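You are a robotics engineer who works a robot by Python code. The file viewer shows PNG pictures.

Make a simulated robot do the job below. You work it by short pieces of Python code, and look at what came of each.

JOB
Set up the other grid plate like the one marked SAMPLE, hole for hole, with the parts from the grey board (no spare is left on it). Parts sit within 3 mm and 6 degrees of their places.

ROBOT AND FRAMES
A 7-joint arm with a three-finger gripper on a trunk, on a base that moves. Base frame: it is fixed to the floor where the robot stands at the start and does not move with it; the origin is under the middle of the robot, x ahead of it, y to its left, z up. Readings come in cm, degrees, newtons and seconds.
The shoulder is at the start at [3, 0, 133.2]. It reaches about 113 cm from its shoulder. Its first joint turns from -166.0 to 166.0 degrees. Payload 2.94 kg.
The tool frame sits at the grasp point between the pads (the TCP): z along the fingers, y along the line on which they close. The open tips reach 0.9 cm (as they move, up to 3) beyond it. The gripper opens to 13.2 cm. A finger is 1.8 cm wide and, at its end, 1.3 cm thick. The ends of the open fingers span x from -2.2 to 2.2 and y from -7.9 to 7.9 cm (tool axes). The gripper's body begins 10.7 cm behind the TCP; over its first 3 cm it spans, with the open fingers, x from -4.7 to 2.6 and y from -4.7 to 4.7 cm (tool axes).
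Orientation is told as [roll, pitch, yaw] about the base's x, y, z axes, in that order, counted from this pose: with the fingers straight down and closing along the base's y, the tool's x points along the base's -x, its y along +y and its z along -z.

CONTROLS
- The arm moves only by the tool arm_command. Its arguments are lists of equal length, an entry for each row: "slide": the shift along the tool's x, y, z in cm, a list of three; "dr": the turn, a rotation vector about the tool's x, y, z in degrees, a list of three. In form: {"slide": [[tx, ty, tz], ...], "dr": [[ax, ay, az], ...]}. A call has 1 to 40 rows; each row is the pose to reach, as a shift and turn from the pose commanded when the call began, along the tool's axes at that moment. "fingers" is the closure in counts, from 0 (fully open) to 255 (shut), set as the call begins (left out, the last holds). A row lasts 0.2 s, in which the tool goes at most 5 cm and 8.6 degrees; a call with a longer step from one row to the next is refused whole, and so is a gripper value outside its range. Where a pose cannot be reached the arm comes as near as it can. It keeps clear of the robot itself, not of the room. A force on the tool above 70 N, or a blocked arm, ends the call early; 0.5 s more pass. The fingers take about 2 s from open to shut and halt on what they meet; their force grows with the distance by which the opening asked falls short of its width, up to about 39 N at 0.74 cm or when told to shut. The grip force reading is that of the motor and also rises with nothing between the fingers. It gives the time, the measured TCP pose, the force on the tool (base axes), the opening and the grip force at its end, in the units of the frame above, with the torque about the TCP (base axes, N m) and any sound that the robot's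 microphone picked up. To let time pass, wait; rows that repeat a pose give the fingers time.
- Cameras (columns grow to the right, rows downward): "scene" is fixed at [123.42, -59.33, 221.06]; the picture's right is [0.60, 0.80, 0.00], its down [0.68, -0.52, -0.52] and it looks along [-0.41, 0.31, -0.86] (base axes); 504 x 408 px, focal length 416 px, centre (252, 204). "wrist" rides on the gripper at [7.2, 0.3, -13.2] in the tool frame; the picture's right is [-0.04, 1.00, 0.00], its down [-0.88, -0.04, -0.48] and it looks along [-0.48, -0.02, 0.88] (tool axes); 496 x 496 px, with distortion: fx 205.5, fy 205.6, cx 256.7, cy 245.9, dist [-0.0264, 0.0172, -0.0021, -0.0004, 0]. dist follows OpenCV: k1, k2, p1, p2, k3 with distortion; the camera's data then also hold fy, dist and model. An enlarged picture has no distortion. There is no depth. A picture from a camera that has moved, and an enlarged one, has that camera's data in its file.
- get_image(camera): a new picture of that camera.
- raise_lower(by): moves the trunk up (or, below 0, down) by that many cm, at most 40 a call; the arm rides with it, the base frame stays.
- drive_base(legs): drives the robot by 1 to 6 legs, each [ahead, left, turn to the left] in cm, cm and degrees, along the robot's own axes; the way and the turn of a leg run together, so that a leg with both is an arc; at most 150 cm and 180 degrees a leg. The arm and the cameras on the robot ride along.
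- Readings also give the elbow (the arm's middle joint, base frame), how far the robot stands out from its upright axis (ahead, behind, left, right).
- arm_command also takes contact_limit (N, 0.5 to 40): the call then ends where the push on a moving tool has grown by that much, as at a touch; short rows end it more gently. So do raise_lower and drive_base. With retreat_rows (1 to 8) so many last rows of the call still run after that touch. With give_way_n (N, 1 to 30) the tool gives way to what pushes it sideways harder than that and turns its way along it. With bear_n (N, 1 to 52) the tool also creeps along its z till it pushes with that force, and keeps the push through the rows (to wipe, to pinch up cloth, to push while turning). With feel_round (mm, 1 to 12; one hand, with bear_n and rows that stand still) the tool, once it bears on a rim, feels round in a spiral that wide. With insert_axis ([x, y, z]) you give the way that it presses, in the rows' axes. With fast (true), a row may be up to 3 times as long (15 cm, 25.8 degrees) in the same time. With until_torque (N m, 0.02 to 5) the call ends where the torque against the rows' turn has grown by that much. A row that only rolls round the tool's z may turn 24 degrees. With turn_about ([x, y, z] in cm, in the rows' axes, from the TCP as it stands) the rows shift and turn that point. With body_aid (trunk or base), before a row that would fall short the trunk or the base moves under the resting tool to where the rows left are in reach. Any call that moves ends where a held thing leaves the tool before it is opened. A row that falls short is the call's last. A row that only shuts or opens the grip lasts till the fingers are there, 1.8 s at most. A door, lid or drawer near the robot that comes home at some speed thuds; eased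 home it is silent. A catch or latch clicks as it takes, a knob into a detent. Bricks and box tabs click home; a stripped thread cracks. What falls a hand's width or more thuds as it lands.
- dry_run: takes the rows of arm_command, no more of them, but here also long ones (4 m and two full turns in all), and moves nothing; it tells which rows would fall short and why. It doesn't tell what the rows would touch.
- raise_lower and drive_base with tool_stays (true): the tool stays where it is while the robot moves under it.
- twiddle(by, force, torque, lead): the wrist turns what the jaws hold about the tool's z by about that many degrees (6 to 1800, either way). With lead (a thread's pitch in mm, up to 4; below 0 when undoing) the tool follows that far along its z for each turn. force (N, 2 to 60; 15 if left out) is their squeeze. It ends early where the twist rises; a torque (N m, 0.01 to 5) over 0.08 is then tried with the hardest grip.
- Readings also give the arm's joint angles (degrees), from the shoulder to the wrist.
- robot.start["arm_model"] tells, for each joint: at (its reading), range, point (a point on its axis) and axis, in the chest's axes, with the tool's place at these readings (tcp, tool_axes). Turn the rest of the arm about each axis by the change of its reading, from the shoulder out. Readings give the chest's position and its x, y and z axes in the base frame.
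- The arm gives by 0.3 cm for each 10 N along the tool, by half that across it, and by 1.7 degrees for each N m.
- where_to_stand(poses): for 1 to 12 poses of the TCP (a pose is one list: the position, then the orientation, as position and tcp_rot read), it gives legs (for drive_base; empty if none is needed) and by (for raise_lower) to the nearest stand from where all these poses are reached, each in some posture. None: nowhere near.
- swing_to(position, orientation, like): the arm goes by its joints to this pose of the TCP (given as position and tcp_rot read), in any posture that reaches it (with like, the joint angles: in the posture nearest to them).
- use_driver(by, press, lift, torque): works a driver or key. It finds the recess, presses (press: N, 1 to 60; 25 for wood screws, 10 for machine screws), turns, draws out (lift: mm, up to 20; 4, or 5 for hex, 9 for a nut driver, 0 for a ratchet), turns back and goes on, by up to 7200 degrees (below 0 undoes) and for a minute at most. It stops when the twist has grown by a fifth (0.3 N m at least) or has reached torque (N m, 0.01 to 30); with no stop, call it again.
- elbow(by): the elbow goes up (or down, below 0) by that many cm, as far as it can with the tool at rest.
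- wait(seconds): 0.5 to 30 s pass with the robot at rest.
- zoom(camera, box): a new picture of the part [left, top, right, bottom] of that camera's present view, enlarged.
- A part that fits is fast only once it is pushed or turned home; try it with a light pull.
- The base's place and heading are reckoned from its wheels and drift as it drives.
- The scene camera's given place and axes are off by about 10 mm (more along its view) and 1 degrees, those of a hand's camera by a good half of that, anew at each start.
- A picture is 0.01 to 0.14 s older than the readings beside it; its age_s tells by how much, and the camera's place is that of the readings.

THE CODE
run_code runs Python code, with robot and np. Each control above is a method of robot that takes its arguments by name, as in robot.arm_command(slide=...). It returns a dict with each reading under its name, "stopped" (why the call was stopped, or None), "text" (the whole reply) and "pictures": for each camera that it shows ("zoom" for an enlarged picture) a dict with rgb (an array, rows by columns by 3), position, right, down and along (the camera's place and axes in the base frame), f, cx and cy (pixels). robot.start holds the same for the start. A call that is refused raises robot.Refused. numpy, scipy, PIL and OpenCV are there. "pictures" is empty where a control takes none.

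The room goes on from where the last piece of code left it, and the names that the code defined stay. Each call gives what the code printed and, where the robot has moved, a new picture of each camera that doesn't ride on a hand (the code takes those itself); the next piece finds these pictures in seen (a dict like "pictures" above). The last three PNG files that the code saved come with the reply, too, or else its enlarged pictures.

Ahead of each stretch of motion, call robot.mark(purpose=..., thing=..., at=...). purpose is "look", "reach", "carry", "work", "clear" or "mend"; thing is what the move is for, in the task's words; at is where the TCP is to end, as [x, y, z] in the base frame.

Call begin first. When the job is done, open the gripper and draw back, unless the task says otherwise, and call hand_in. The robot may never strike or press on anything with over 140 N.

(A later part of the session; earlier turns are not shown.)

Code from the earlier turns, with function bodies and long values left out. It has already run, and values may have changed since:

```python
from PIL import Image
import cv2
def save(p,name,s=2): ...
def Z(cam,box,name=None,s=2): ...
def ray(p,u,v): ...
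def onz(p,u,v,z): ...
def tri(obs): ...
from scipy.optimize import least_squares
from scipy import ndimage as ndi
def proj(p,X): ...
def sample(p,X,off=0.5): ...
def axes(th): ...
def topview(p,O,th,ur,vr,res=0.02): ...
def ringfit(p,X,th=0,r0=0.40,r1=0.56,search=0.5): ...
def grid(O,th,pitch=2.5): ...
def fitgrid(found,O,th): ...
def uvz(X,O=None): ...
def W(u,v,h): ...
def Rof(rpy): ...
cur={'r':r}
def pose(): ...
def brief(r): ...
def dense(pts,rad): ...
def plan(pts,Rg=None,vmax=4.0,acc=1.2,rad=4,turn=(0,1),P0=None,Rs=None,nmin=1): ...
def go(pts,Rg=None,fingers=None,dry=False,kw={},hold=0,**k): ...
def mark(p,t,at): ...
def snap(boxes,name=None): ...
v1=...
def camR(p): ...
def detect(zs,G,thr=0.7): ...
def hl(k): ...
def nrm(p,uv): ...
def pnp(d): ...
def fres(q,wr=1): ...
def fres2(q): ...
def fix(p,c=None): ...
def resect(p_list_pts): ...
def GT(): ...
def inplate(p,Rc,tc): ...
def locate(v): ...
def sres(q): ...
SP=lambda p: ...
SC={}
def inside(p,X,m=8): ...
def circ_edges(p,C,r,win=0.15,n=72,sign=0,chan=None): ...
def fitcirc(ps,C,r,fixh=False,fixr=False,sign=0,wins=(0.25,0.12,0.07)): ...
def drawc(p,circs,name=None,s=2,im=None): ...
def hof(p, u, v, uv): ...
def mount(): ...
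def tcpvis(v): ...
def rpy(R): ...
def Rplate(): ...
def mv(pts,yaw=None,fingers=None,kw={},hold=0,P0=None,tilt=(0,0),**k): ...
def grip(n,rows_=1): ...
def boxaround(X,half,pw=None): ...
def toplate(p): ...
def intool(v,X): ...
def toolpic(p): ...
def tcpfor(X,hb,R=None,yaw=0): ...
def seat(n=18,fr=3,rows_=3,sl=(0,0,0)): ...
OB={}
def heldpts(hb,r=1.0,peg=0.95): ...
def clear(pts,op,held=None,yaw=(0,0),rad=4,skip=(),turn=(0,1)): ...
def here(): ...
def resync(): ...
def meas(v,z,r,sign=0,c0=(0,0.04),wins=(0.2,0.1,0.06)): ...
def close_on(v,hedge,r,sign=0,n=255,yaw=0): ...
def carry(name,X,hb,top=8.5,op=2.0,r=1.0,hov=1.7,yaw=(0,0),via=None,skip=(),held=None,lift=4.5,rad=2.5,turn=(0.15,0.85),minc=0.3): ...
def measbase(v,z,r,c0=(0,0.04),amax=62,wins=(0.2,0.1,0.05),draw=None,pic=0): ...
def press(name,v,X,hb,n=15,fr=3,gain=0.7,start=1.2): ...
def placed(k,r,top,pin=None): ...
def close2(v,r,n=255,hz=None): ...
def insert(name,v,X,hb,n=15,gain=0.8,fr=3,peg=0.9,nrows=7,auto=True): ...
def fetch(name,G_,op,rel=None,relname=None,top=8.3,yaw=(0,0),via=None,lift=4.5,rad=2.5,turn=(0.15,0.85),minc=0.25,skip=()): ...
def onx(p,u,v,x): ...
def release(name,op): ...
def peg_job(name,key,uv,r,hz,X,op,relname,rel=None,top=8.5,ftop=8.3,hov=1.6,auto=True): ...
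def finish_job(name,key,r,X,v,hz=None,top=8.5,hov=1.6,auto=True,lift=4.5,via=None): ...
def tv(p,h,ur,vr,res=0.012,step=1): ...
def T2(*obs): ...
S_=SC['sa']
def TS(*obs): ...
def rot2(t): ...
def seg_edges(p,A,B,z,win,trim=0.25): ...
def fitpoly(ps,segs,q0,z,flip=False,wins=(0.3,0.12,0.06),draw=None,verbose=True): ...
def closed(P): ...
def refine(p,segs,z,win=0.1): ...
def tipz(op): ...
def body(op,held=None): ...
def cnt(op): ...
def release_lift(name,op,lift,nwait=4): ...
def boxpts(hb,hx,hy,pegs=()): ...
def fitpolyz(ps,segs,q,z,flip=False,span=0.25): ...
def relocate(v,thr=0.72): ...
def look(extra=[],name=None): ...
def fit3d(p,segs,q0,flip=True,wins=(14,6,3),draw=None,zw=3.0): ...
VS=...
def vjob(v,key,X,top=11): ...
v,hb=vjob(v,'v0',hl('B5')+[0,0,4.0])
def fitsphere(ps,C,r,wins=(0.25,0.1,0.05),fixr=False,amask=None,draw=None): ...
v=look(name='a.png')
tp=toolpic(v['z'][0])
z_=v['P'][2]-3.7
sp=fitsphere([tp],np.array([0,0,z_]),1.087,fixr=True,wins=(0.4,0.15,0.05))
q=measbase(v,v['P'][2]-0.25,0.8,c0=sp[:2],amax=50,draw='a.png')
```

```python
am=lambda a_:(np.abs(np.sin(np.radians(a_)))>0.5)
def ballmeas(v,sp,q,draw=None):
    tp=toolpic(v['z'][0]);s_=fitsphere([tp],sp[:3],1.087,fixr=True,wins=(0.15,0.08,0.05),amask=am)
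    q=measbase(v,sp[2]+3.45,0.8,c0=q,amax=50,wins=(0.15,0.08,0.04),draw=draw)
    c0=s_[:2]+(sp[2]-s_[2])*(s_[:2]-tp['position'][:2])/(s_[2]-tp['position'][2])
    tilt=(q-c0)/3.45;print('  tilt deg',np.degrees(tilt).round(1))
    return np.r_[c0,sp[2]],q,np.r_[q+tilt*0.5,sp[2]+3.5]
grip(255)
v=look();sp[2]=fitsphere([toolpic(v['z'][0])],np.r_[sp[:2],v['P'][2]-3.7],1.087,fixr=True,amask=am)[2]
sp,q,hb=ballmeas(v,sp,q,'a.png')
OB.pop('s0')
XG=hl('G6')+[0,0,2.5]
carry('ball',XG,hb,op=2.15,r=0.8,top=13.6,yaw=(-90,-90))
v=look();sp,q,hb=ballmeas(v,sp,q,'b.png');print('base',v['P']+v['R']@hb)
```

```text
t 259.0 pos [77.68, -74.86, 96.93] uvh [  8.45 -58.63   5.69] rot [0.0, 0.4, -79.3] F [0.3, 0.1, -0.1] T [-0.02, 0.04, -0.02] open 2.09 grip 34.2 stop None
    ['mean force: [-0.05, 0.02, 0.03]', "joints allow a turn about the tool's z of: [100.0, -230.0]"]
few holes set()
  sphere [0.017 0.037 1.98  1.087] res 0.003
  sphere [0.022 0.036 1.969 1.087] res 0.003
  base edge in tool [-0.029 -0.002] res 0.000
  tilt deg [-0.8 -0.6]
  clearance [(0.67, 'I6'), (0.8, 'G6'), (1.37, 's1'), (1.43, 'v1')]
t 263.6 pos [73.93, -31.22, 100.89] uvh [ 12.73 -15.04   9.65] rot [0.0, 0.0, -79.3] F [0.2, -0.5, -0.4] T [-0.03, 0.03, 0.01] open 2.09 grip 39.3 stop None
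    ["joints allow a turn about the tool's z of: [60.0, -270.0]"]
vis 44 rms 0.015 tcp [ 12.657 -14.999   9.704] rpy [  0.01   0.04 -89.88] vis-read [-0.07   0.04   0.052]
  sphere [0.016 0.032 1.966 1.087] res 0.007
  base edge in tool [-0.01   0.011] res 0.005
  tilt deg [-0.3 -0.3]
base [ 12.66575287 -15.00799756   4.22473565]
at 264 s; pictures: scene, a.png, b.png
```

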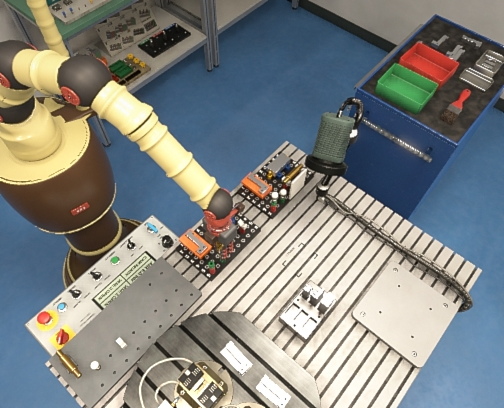

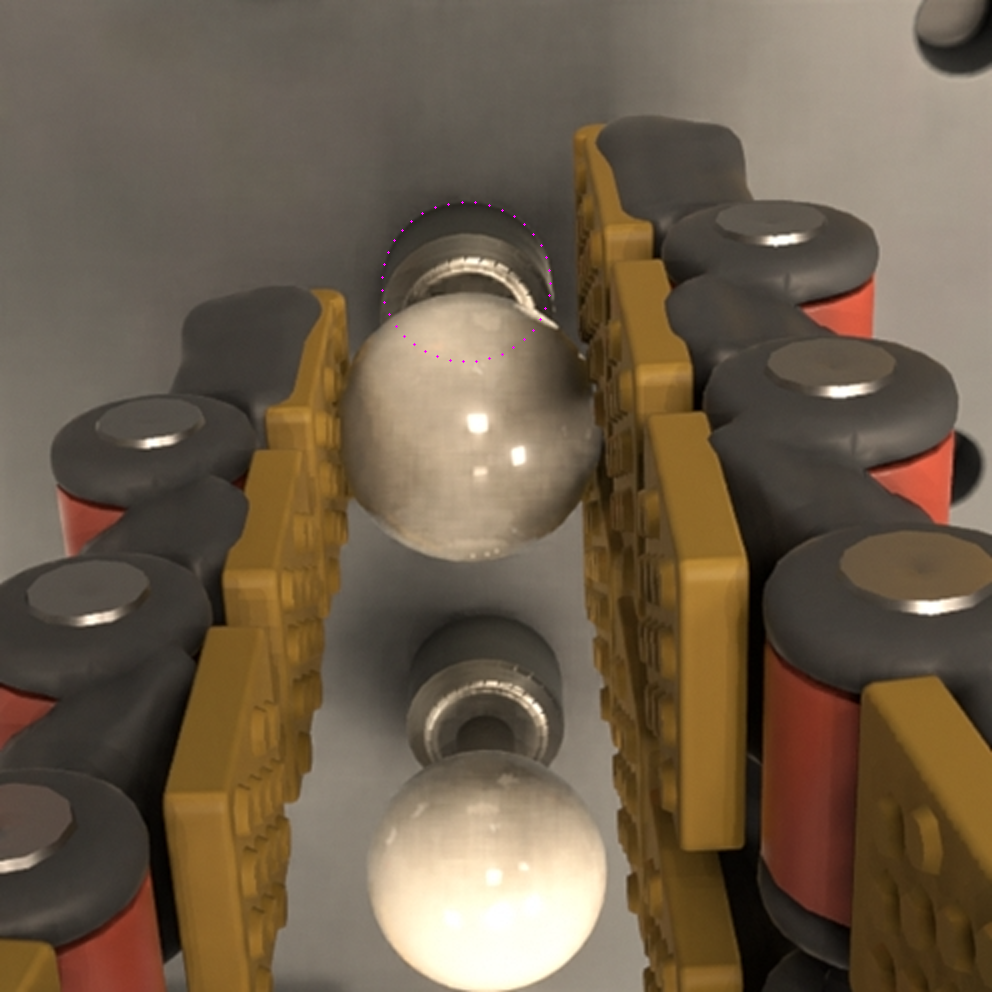

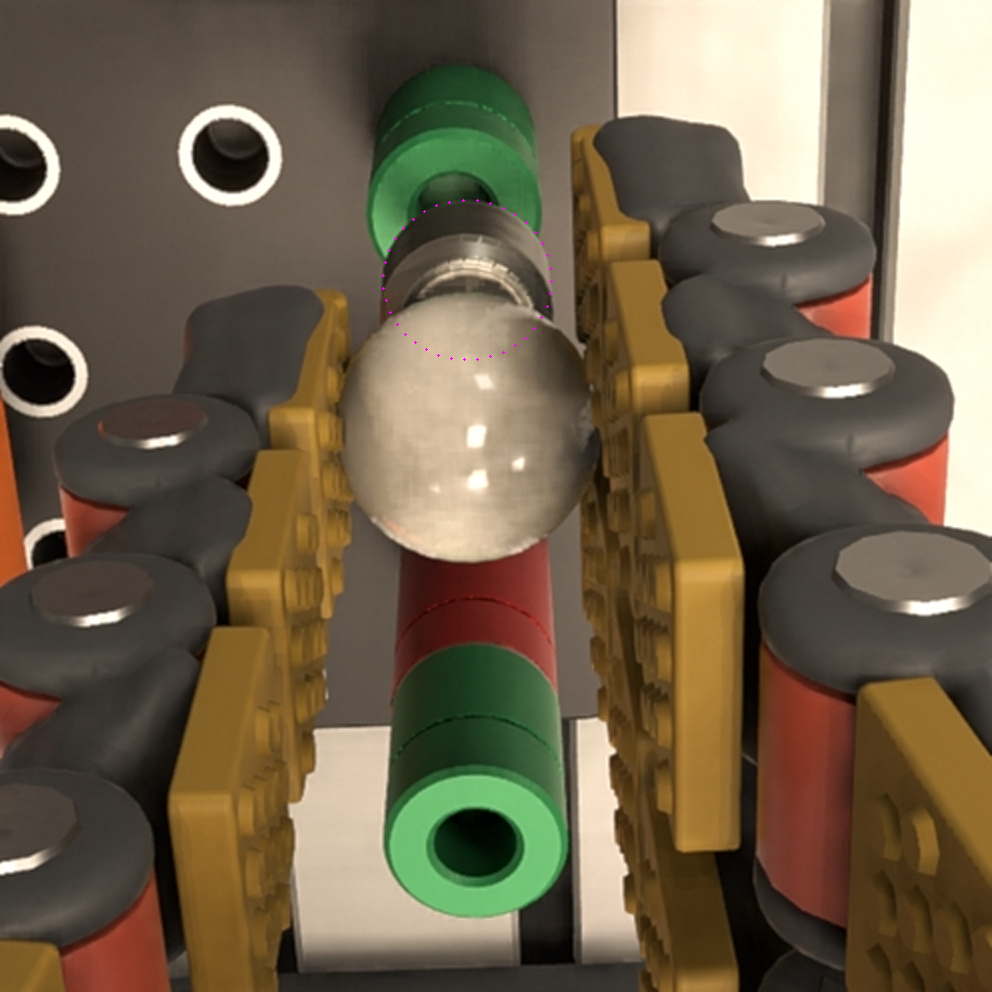

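```python
f=fitcirc([v['p'][0]],np.array([12.5,-15,2.5]),0.83,fixh=True,fixr=True,sign=-1,wins=(0.12,0.06));print('G6 top',f)
f=fitcirc([v['p'][0]],np.array([12.5,-20,6.5]),0.83,fixh=True,fixr=True,sign=-1,wins=(0.15,0.06));print('I6 top',f);I6top=f[0][:3]
v=insert('ball',v,XG+[0.02,0,0],hb,n=10,auto=False,nrows=9,gain=0.85)
```

```text
G6 top (array([ 12.52712899, -14.95838752,   2.49999714,   0.82991652]), np.float64(0.003967224489912435), 1)
I6 top (array([ 12.53525945, -19.96090268,   6.49999479,   0.82987303]), np.float64(0.0037563218637305384), 1)
  base [ 12.666 -15.008   4.225]
t 265.5 pos [73.92, -31.17, 99.31] uvh [ 12.73 -14.99   8.07] rot [-0.1, -0.1, -79.3] F [-2.0, -2.0, 11.2] T [-0.11, 0.12, 0.01] open 2.09 grip 39.2 stop None
    ['mean force: [-1.01, -0.48, 5.33]', "joints allow a turn about the tool's z of: [60.0, -270.0]"]
vis 45 rms 0.016 tcp [ 12.634 -14.946   7.994] rpy [ -0.08  -0.03 -89.89] vis-read [-0.092  0.043 -0.079]
  base [ 12.635 -14.962   2.514]
at 266 s; pictures: scene, a.png
```

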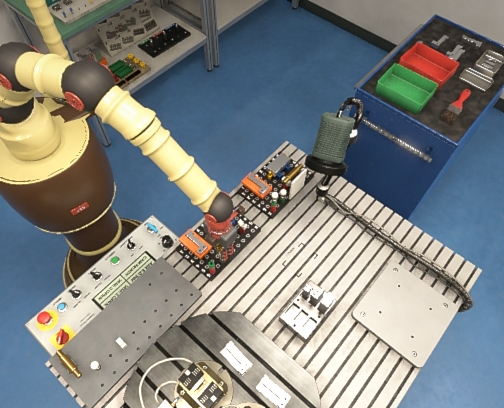

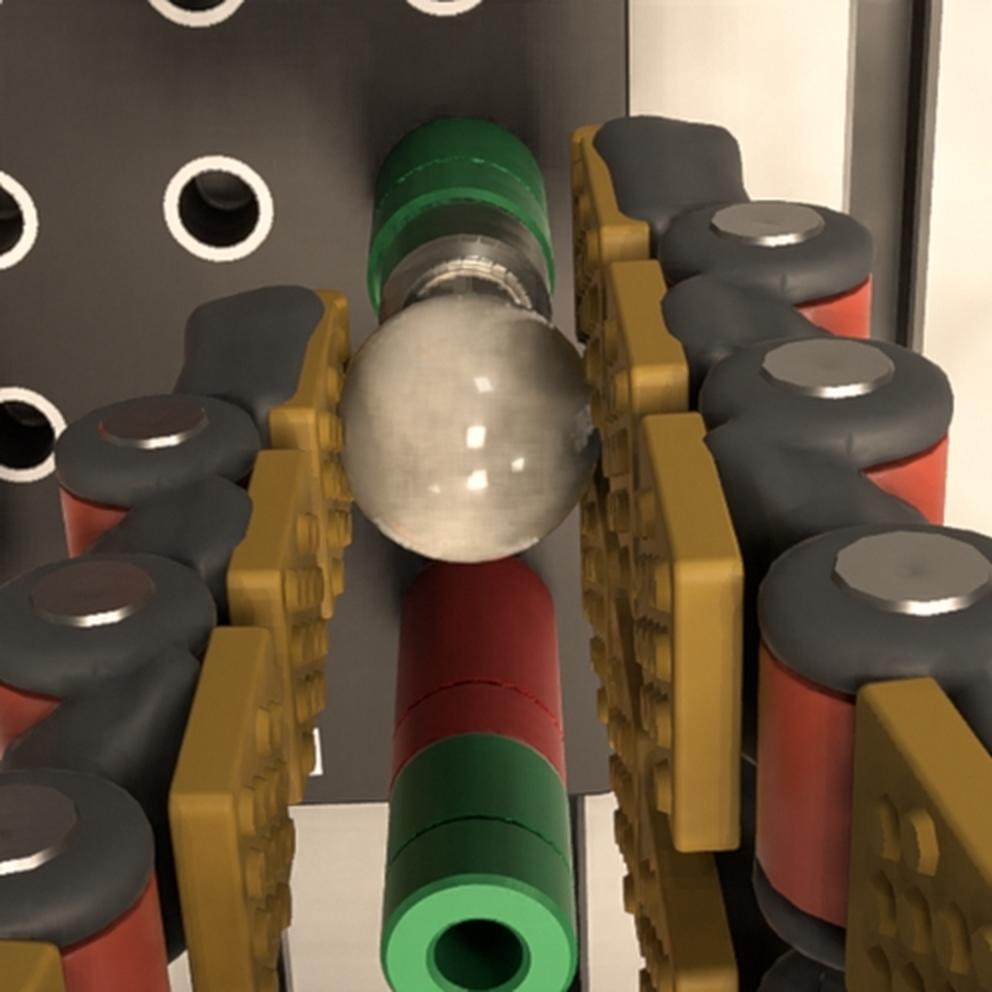

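```python
OB['G6']=(12.5,-15,1.1,1.1,7.1,1)
release_lift('ball',3.4,3.4)
fetch('V-head',[8.42,-54.3,3.55],2.9,top=11.5,lift=0.2,yaw=(-90,0),turn=(0.15,0.8))
v=look(name='a.png')
def vjob(v,key,X,top=11,via=None):
    P_=v['P'];q=fit3d(toolpic(v['z'][0]),VS,[0,0,P_[2]-0.2,0],draw='a.png',wins=(20,8,3))
    assert abs(q[0])<0.45 and abs(q[1])<0.45
    dl=np.array([-q[0]*0.8,q[1]*0.8,(3.2-q[2])*0.8])
    mv([P_+dl],fingers=255,P0=P_,hold=5)
    assert 1.2<cur['r']['opening']<1.55
    v=look();q=fit3d(toolpic(v['z'][0]),VS,[0,0,v['P'][2]-0.2,0],wins=(12,6,3),draw='c.png');hb=q[:3].copy()
    OB.pop(key)
    carry('V-head',X,hb,op=1.4,top=top,held=boxpts(hb,1.5,0.7,[(0,0)]),via=via)
    v=look();q=fit3d(toolpic(v['z'][0]),VS,q,wins=(4,3),draw='b.png',zw=10);hb=q[:3].copy()
    print('yaw',rpy(v['R'])[2]+q[3]);return v,hb
v,hb=vjob(v,'v1',hl('E5')+[0,0,4.0],top=12.3)
print('base',v['P']+v['R']@hb)
```

```text
t 267.6 pos [73.58, -31.12, 102.88] uvh [ 12.4  -14.88  11.64] rot [-0.1, -0.2, -79.3] F [0.4, -0.8, 0.9] T [-0.01, -0.01, -0.02] open 3.37 grip 0.1 stop None
    ["joints allow a turn about the tool's z of: [60.0, -270.0]"]
vis 54 rms 0.015 tcp [ 12.491 -14.935  11.588] rpy [ -0.1   -0.06 -89.88] vis-read [ 0.089 -0.058 -0.055]
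  clearance [(0.73, 'v1'), (1.53, 'G6'), (2.23, 'I6'), (4.22, 's1')]
t 273.0 pos [76.95, -70.67, 94.63] uvh [  8.5  -54.38   3.39] rot [-0.1, -0.2, 10.2] F [-0.3, 0.7, 0.3] T [-0.01, 0.01, -0.02] open 2.94 grip 0.1 stop None
    ["joints allow a turn about the tool's z of: [190.0, -150.0]"]
few holes set()
  fit3d [0.043 0.069 3.224 0.266] res 0.25 px
t 275.2 pos [76.89, -70.59, 94.52] uvh [  8.46 -54.29   3.28] rot [0.0, -0.1, 10.5] F [0.5, 0.6, -0.1] T [0.02, 0.03, 0.01] open 1.4 grip 38.8 stop None
    ['mean force: [-0.17, 0.08, 0.03]', "joints allow a turn about the tool's z of: [190.0, -150.0]"]
few holes set()
  fit3d [ 0.046 -0.     3.148 -0.009] res 0.29 px
  clearance [(0.75, 'E5'), (1.92, 'G6'), (2.59, 'I6'), (3.58, 'blockP')]
t 279.9 pos [70.28, -26.68, 100.1] uvh [ 9.97 -9.91  8.86] rot [-0.1, -0.1, 10.5] F [0.3, 0.1, 0.2] T [0.02, -0.03, -0.02] open 1.4 grip 39.0 stop None
    ["joints allow a turn about the tool's z of: [150.0, -190.0]"]
vis 38 rms 0.024 tcp [10.03  -9.923  8.915] rpy [-0.11  0.24 -0.07] vis-read [ 0.063 -0.014  0.052]
  fit3d [0.043 0.001 3.148 0.084] res 0.29 px
yaw 0.014317684556481414
base [ 9.97298763 -9.9276853   5.76650495]
at 280 s; pictures: scene, a.png, c.png, b.png
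```

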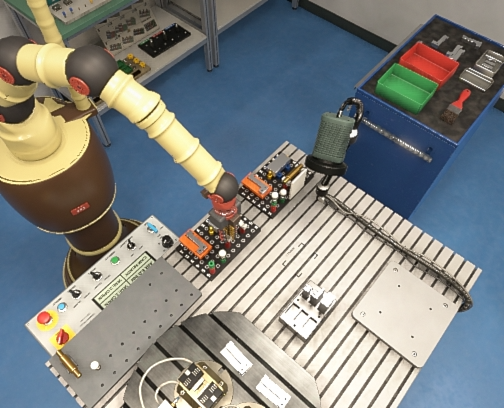

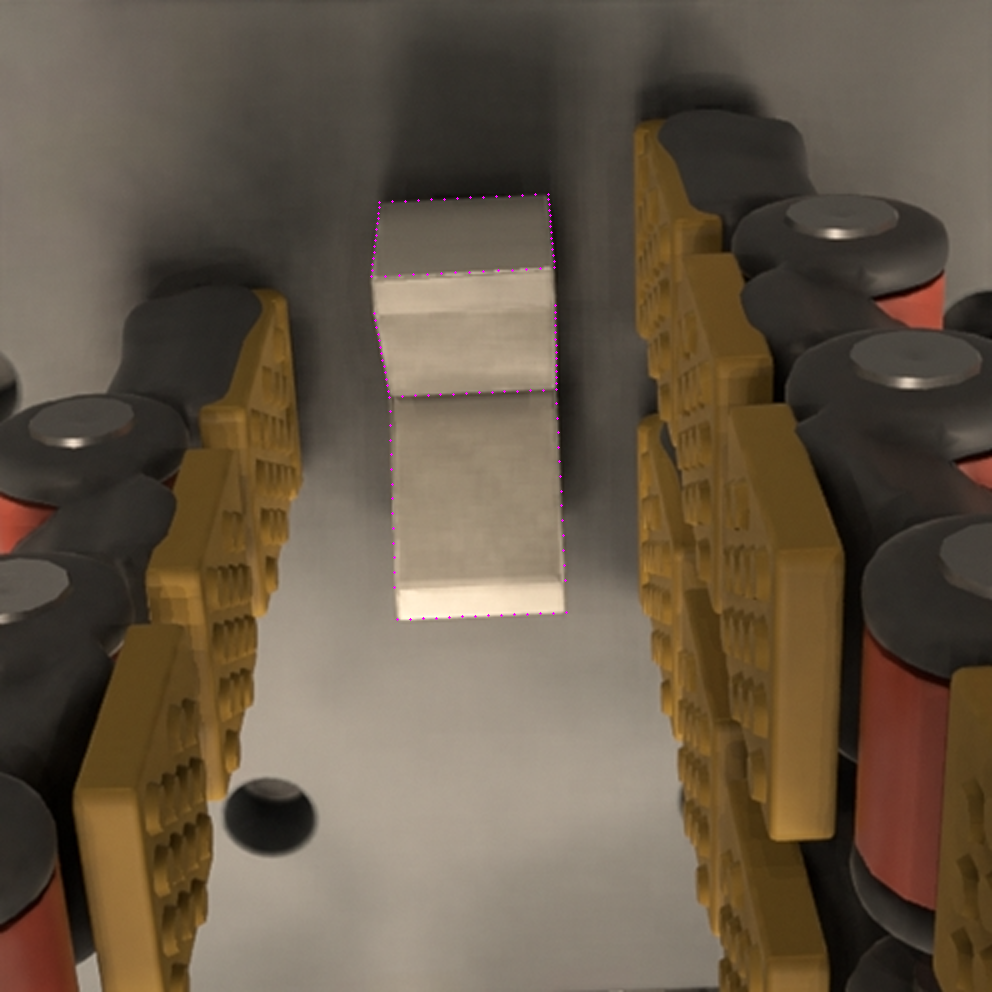

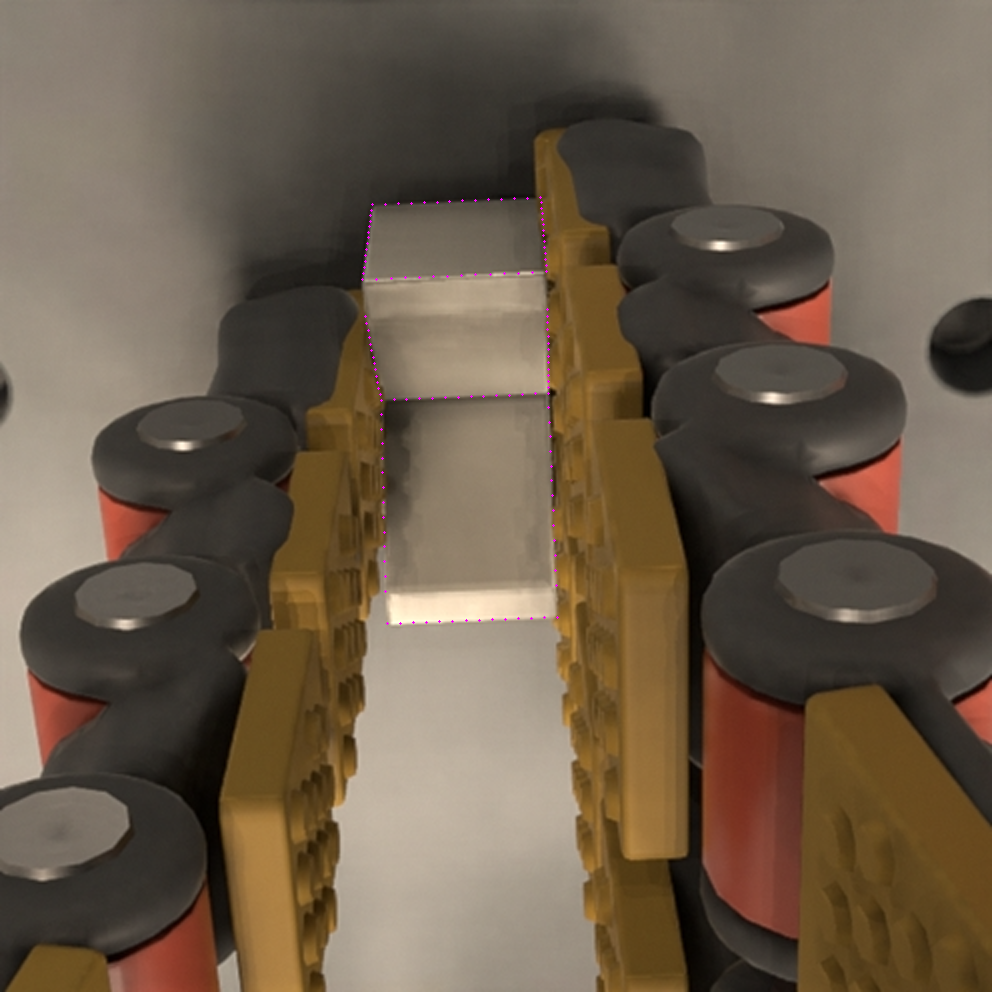

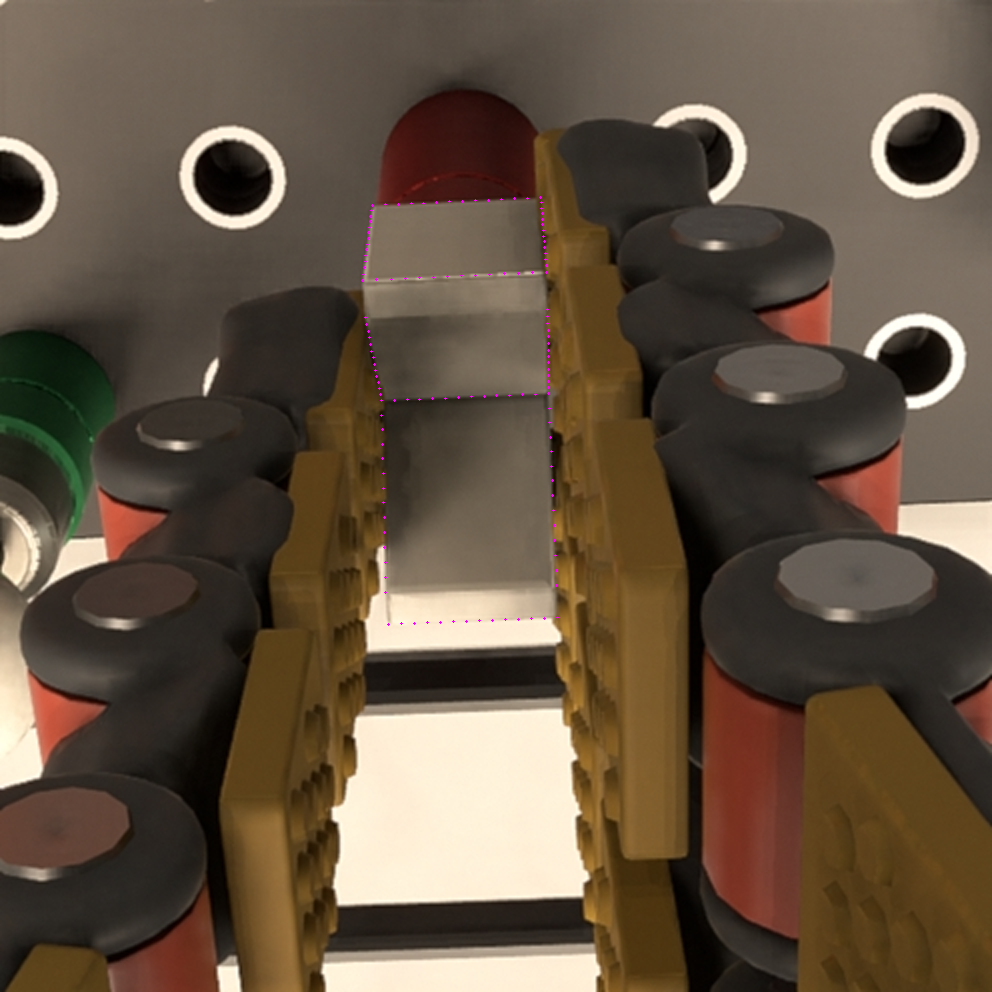

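```python
v=insert('V-head',v,hl('E5')+[0,0,4.0],hb,n=12,auto=False,nrows=9,gain=0.8)
def drawshaft(p,C,ax,name,L=5.2,Lm=2.9,r1=1.1,r2=0.8):
    im=cv2.resize(p['rgb'],None,fx=2,fy=2,interpolation=cv2.INTER_CUBIC);ax=np.array(ax,float);e1=np.array([0,0,1.]);e2=np.cross(ax,e1)
    for s_,r_ in ((-L,r2),(L,r2),(-Lm,r1),(Lm,r1)):
        for t in np.arange(40)*np.pi/20:
            x=proj(p,np.array(C)+ax*s_+r_*(np.cos(t)*e1+np.sin(t)*e2))*2-0.5
            if abs(x).max()<5000:cv2.circle(im,(int(round(x[0])),int(round(x[1]))),1,(255,0,255),-1)
    Image.fromarray(im).save(name)
drawshaft(SC['l'],(1.63,-67.92,1.3),(1,0,0),'b.png');drawshaft(S_,(10,24.75,5.75),(0,1,0),'c.png')
```

```text
base [ 9.973 -9.928  5.767]
t 281.9 pos [70.5, -26.72, 98.39] uvh [10.18 -9.99  7.15] rot [-0.1, 0.0, 10.5] F [-2.7, -2.7, 13.1] T [-0.11, 0.14, 0.01] open 1.4 grip 39.1 stop None
    ['mean force: [-1.3, -0.43, 7.48]', "joints allow a turn about the tool's z of: [150.0, -190.0]"]
vis 38 rms 0.031 tcp [ 10.112 -10.011   7.081] rpy [-0.12  0.15 -0.09] vis-read [-0.063 -0.022 -0.072]
  base [ 10.06  -10.016   3.932]
at 282 s; pictures: scene, a.png, b.png, c.png
```

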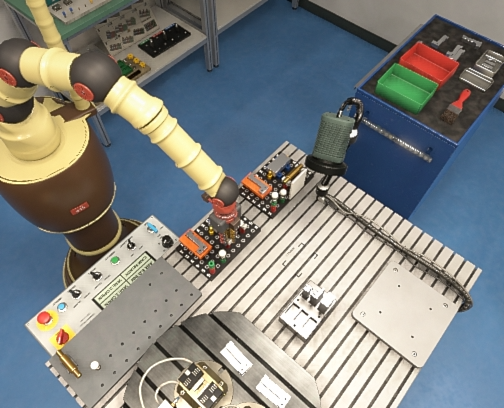

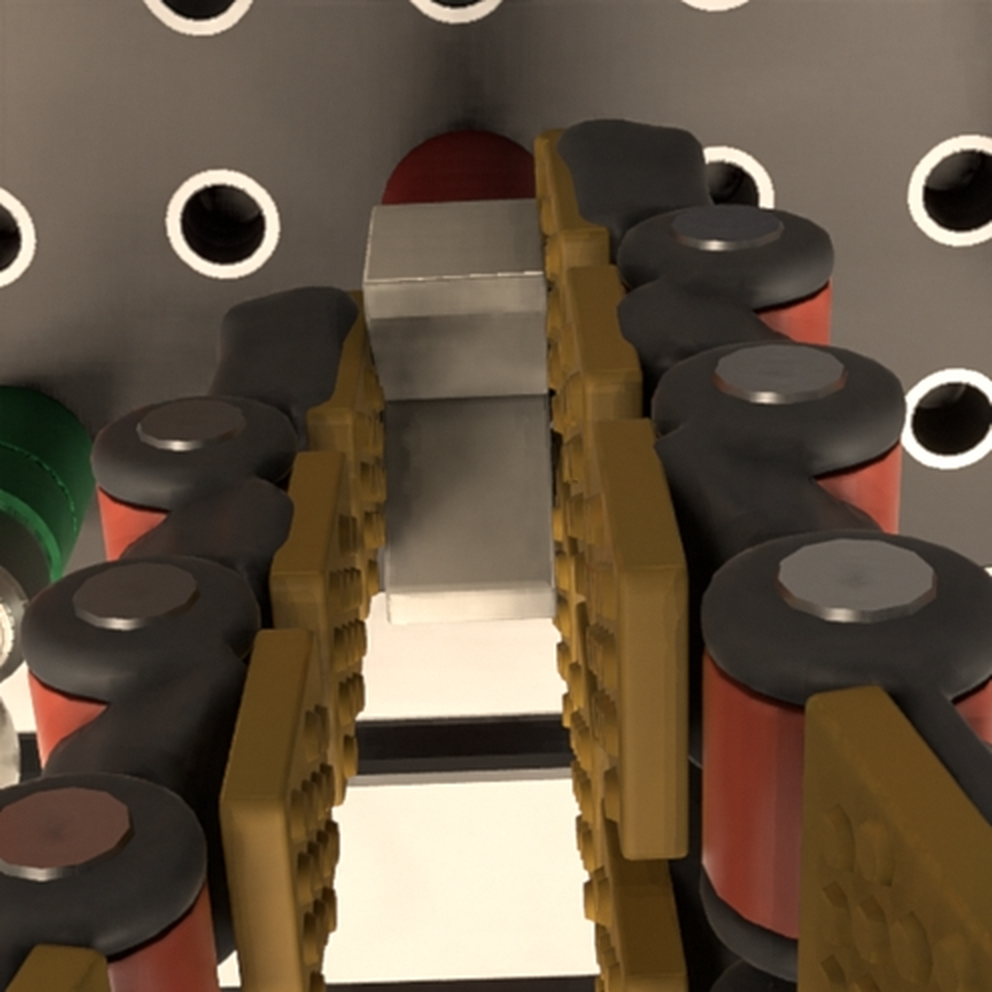

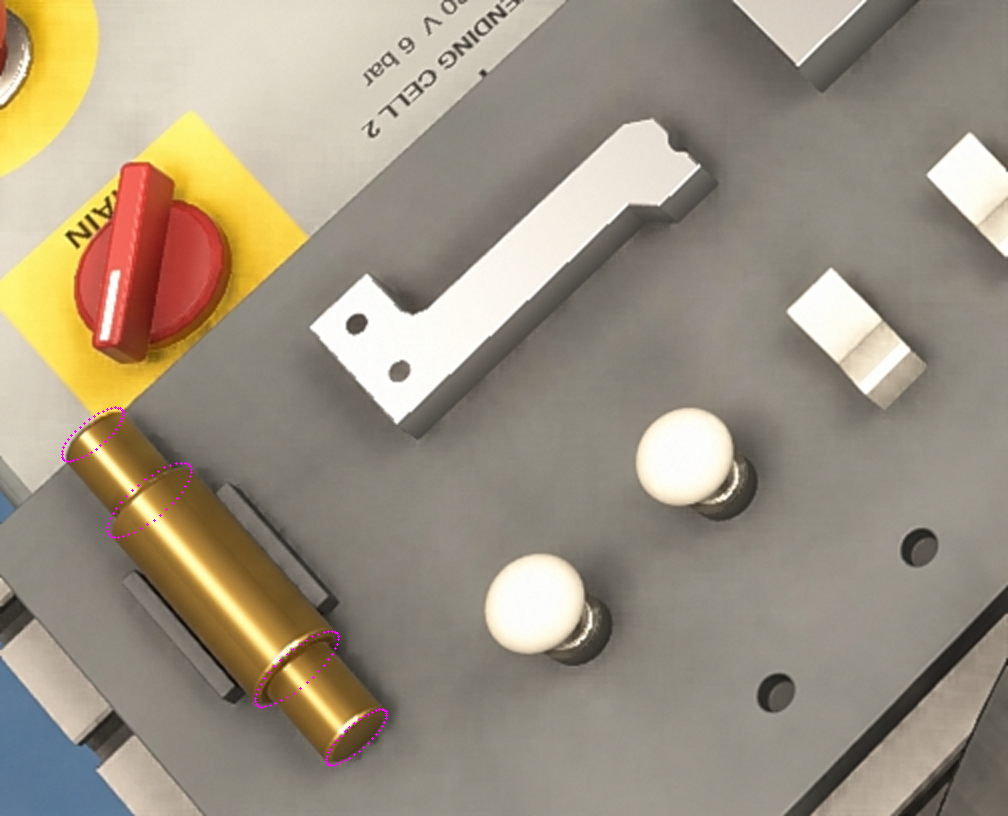

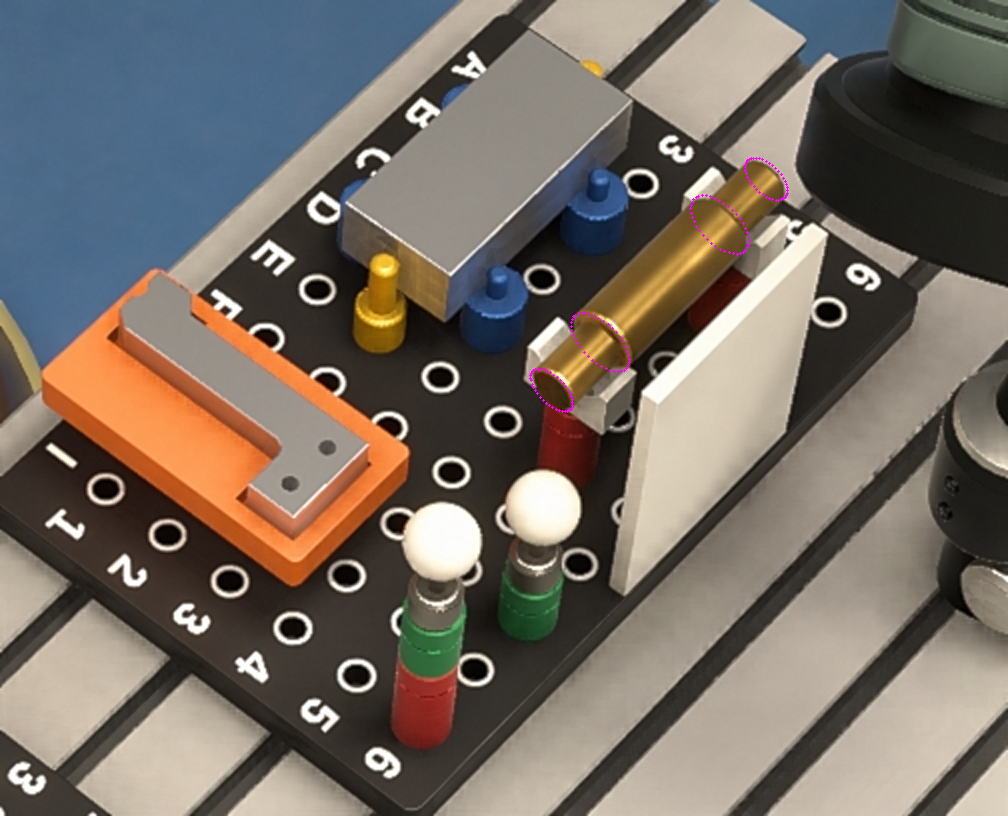

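```python
OB['E5v']=(10,-10,1.5,.7,5.76,0)
OB['shaft']=(1.63,-67.92,5.2,0.8,2.1,0);OB['shaftm']=(1.63,-67.92,2.9,1.5,2.4,0)
release_lift('V-head',2.6,4.0)
fetch('shaft',[1.60,-67.92,2.65],11.9,top=11.3,lift=0.2,yaw=(0,-90),turn=(0.15,0.8),rad=3)
v=look(extra=[[170,150,350,330]]);save(v['z'][1],'a.png')
drawshaft(toolpic(v['z'][1]),(0,0,v['P'][2]-1.3),(0,1,0),'b.png')
```

```text
t 283.9 pos [70.45, -26.97, 102.31] uvh [ 10.08 -10.23  11.07] rot [-0.2, -0.1, 10.5] F [-0.2, -0.5, -0.4] T [0.03, -0.04, 0.0] open 2.59 grip 0.1 stop None
    ["joints allow a turn about the tool's z of: [150.0, -190.0]"]
vis 46 rms 0.015 tcp [  9.965 -10.178  11.056] rpy [-0.16  0.11 -0.07] vis-read [-0.116  0.048 -0.017]
  clearance [(0.72, 'shaft'), (1.47, 's1'), (2.5, 'G6'), (3.02, 'shaftm')]
t 289.2 pos [72.81, -85.23, 94.0] uvh [  1.77 -67.94   2.76] rot [-0.1, -0.1, -79.6] F [-0.6, 0.1, -0.7] T [-0.03, -0.03, -0.03] open 11.85 grip 0.1 stop None
    ["joints allow a turn about the tool's z of: [110.0, -220.0]"]
few holes set()
at 289 s; pictures: scene, c.png, a.png, b.png
```

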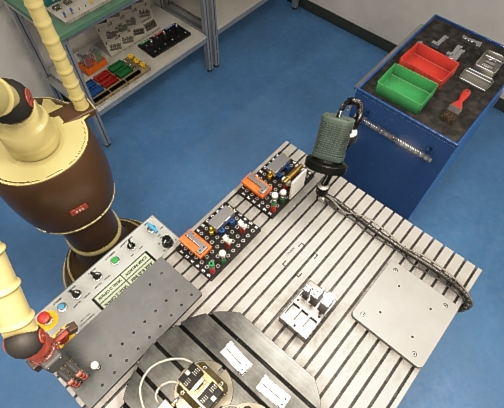

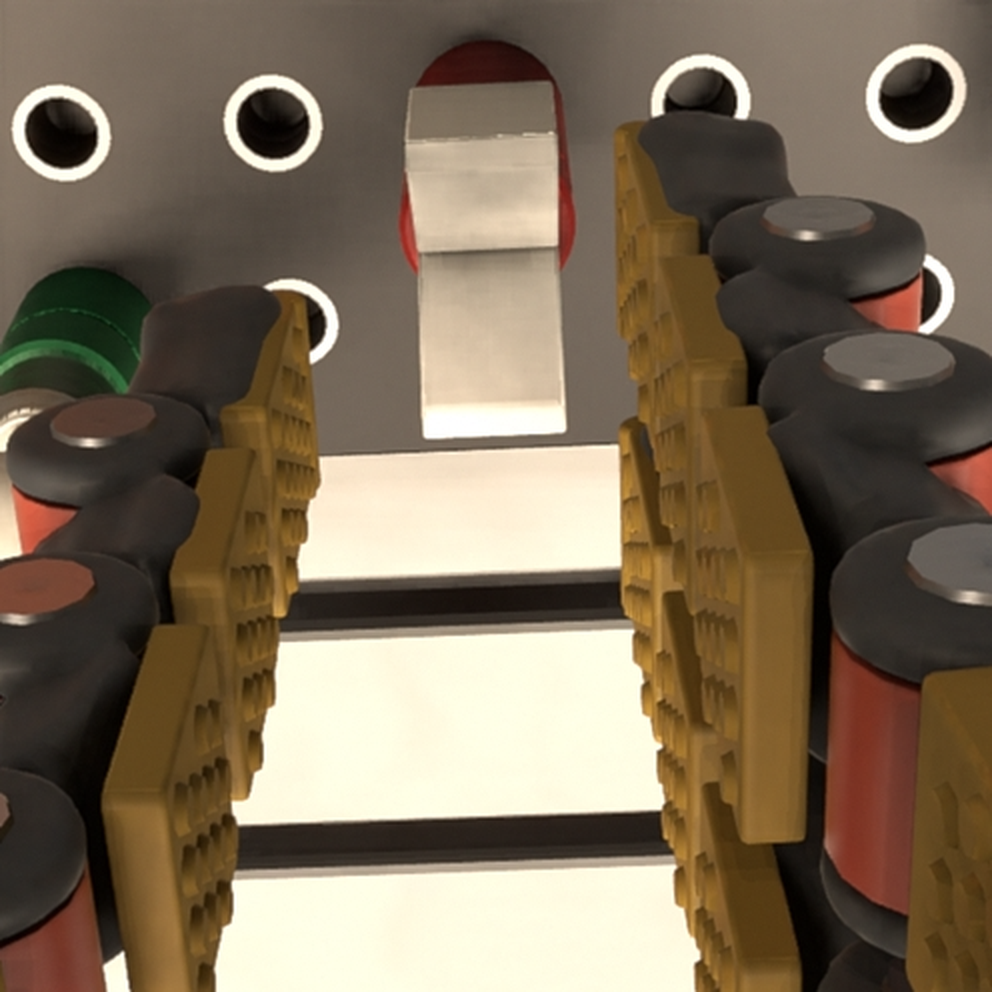

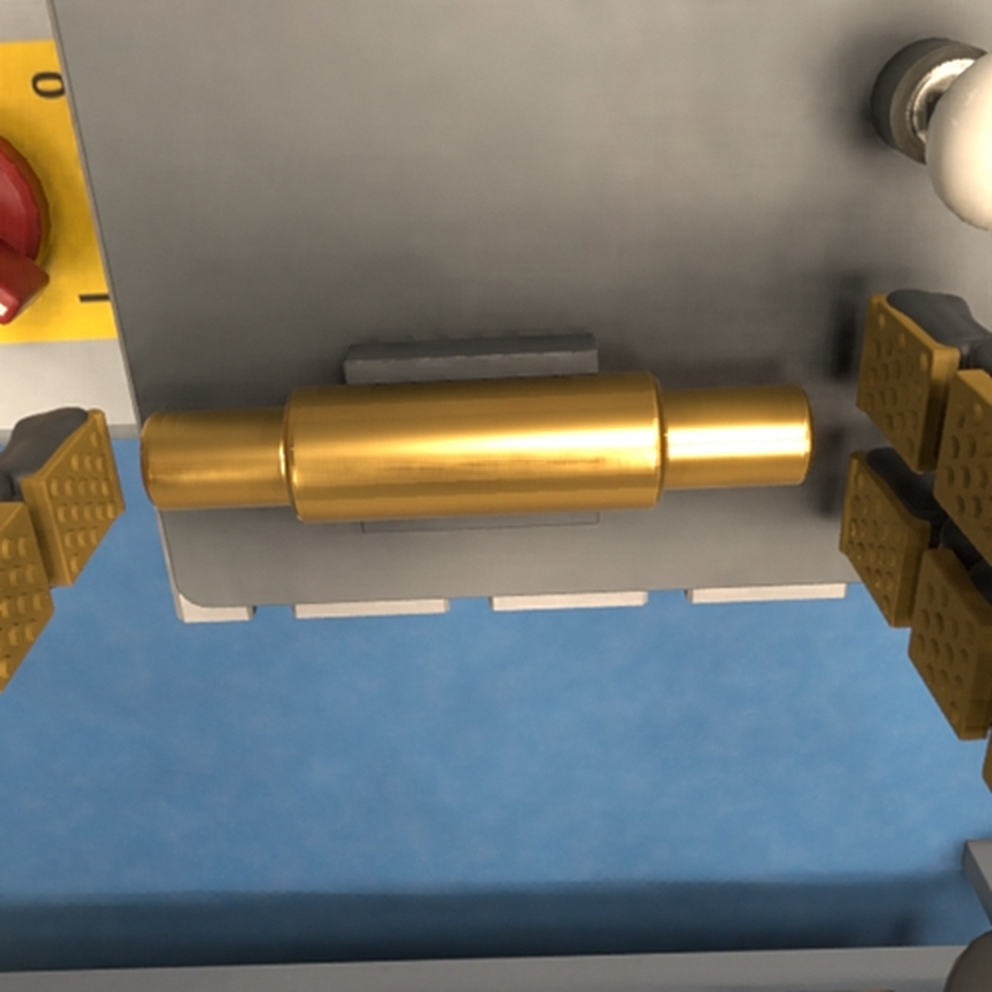

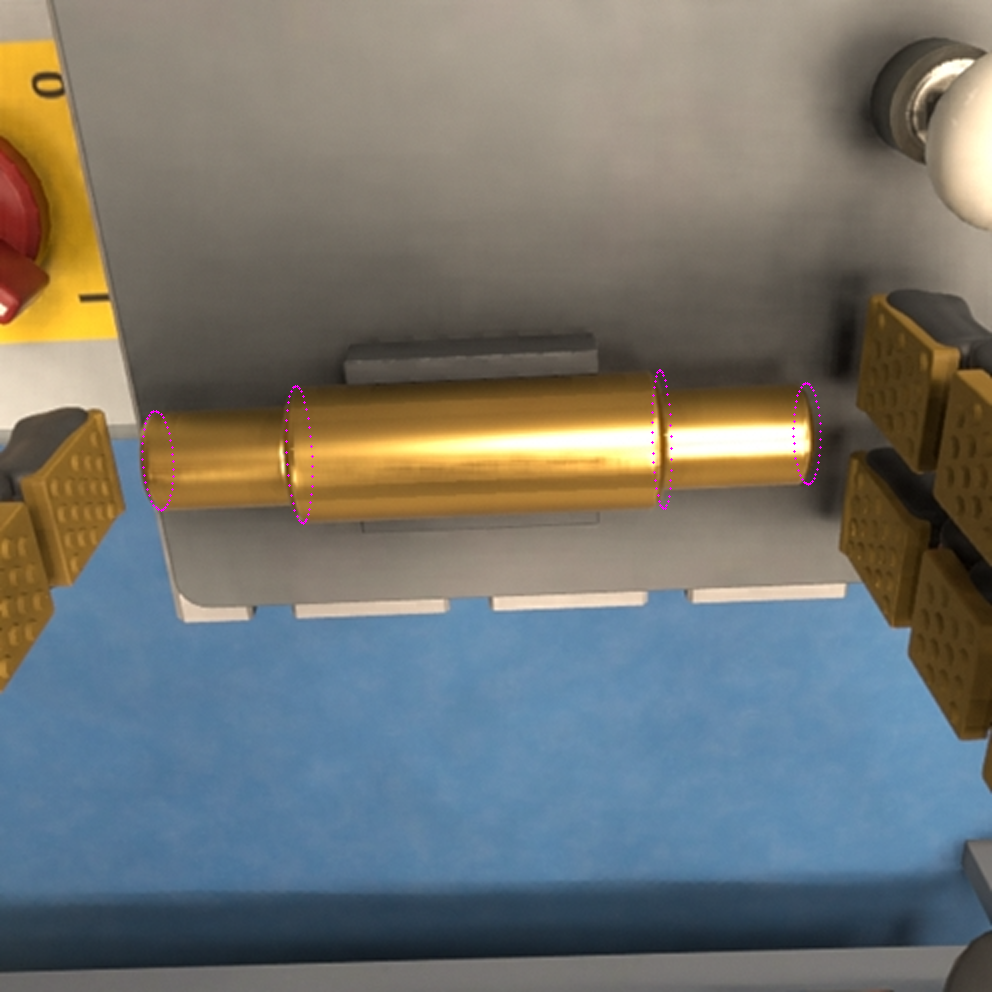

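```python
tp=toolpic(v['z'][1])
def ony(p,u,v_,y):
    d=ray(p,u/2,v_/2);return (p['position']+d*(y-p['position'][1])/d[1]).round(2)
t_=[ony(tp,104,410,-5.98),ony(tp,124,481,-5.98),ony(tp,871,297,5.98),ony(tp,839,548,5.98)];print(t_,tipz(11.85))
P_=v['P'];mv([P_+[-0.05,0,-0.17]],fingers=255,P0=P_,hold=6)
v=look(extra=[[170,150,350,330]])
drawshaft(toolpic(v['z'][1]),(0,0,v['P'][2]-1.3),(0,1,0),'b.png')
```

```text
[array([ 0.84, -5.98,  1.67]), array([-0.52, -5.98,  1.84]), array([2.17, 5.98, 1.55]), array([-2.2 ,  5.98,  1.59])] 1.5494140267328476
t 290.9 pos [72.78, -85.14, 93.84] uvh [  1.76 -67.84   2.6 ] rot [0.0, 0.2, -79.6] F [-1.3, 1.4, 2.6] T [0.0, -0.06, 0.01] open 10.38 grip 37.2 stop None
    ['mean force: [-0.86, 0.62, 1.39]', "joints allow a turn about the tool's z of: [110.0, -220.0]"]
few holes set()
at 291 s; pictures: scene, b.png
```

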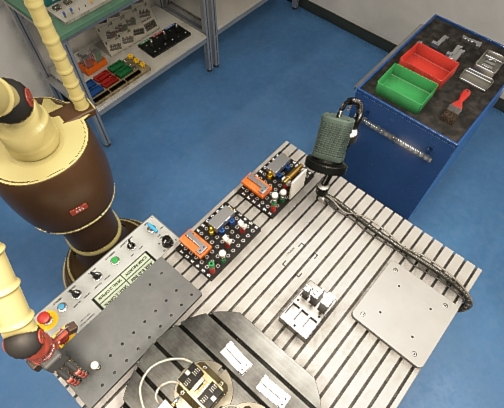

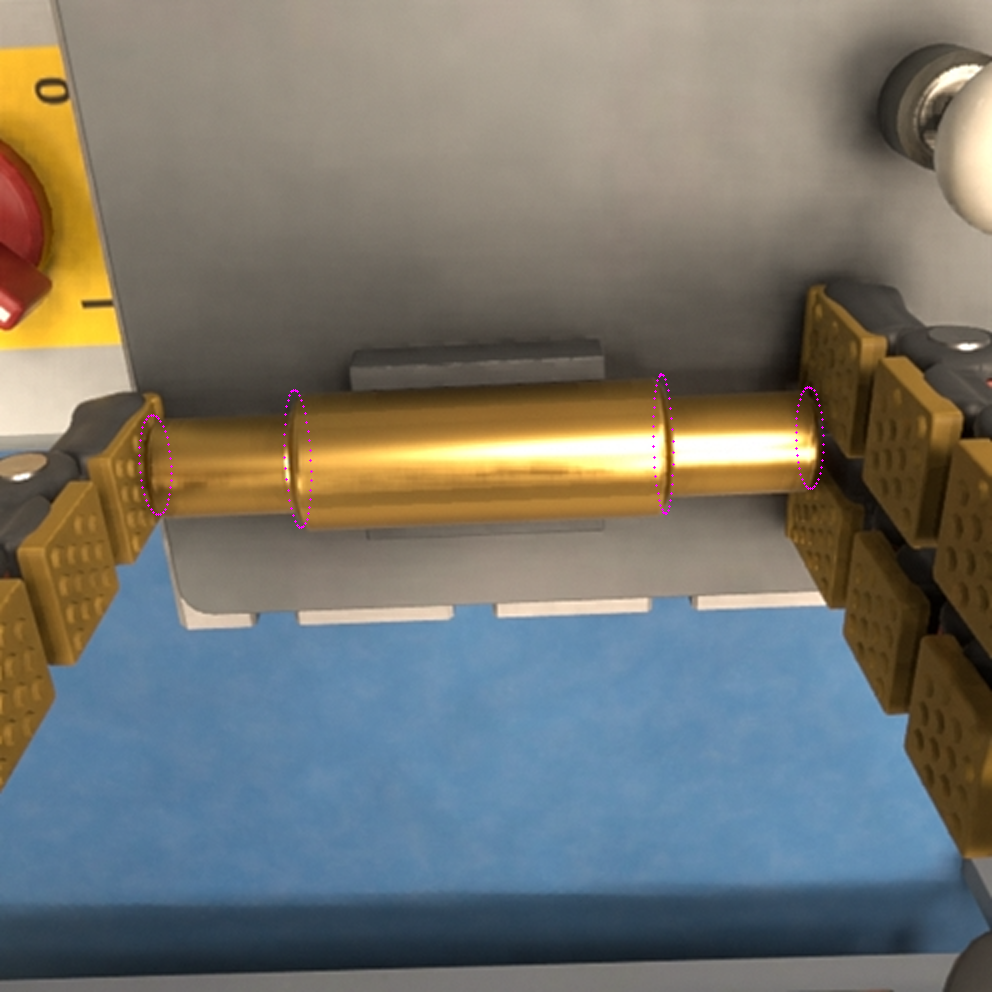

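```python
hb=np.array([-0.04,0,1.28])
held=[(hb[0]+r_*np.cos(t),y_,hb[2]+r_*np.sin(t)) for y_ in np.arange(-5.2,5.21,0.4) for r_ in [1.1 if abs(y_)<2.9 else 0.8] for t in np.linspace(0,np.pi,5)]
OB.pop('shaft');OB.pop('shaftm')
XS=np.array([10.03,-6.25,5.72])
carry('shaft',XS,hb,op=10.4,top=11.3,hov=1.9,yaw=(-90,0),held=held,turn=(0.2,0.8),rad=2.2)
v=look(extra=[[170,150,350,330]])
drawshaft(toolpic(v['z'][1]),hb,(0,1,0),'b.png');print('axis',v['P']+v['R']@hb)
sg=Z('scene',[185,190,269,258],'c.png')
```

```text
clearance [(0.88, 'B5v'), (0.88, 'E5v'), (1.39, 's1'), (1.59, 'G6')]
t 296.5 pos [69.46, -23.14, 99.96] uvh [ 9.81 -6.28  8.72] rot [0.0, 0.0, 10.5] F [0.5, -0.2, -2.2] T [-0.03, 0.0, -0.01] open 10.37 grip 37.6 stop None
    ["joints allow a turn about the tool's z of: [150.0, -190.0]"]
vis 49 rms 0.022 tcp [ 9.793 -6.072  8.697] rpy [ 0.01  0.09 -0.08] vis-read [-0.013  0.207 -0.025]
axis [ 9.83138938 -6.07203712  7.41721789]
at 296 s; pictures: scene, b.png, c.png
```

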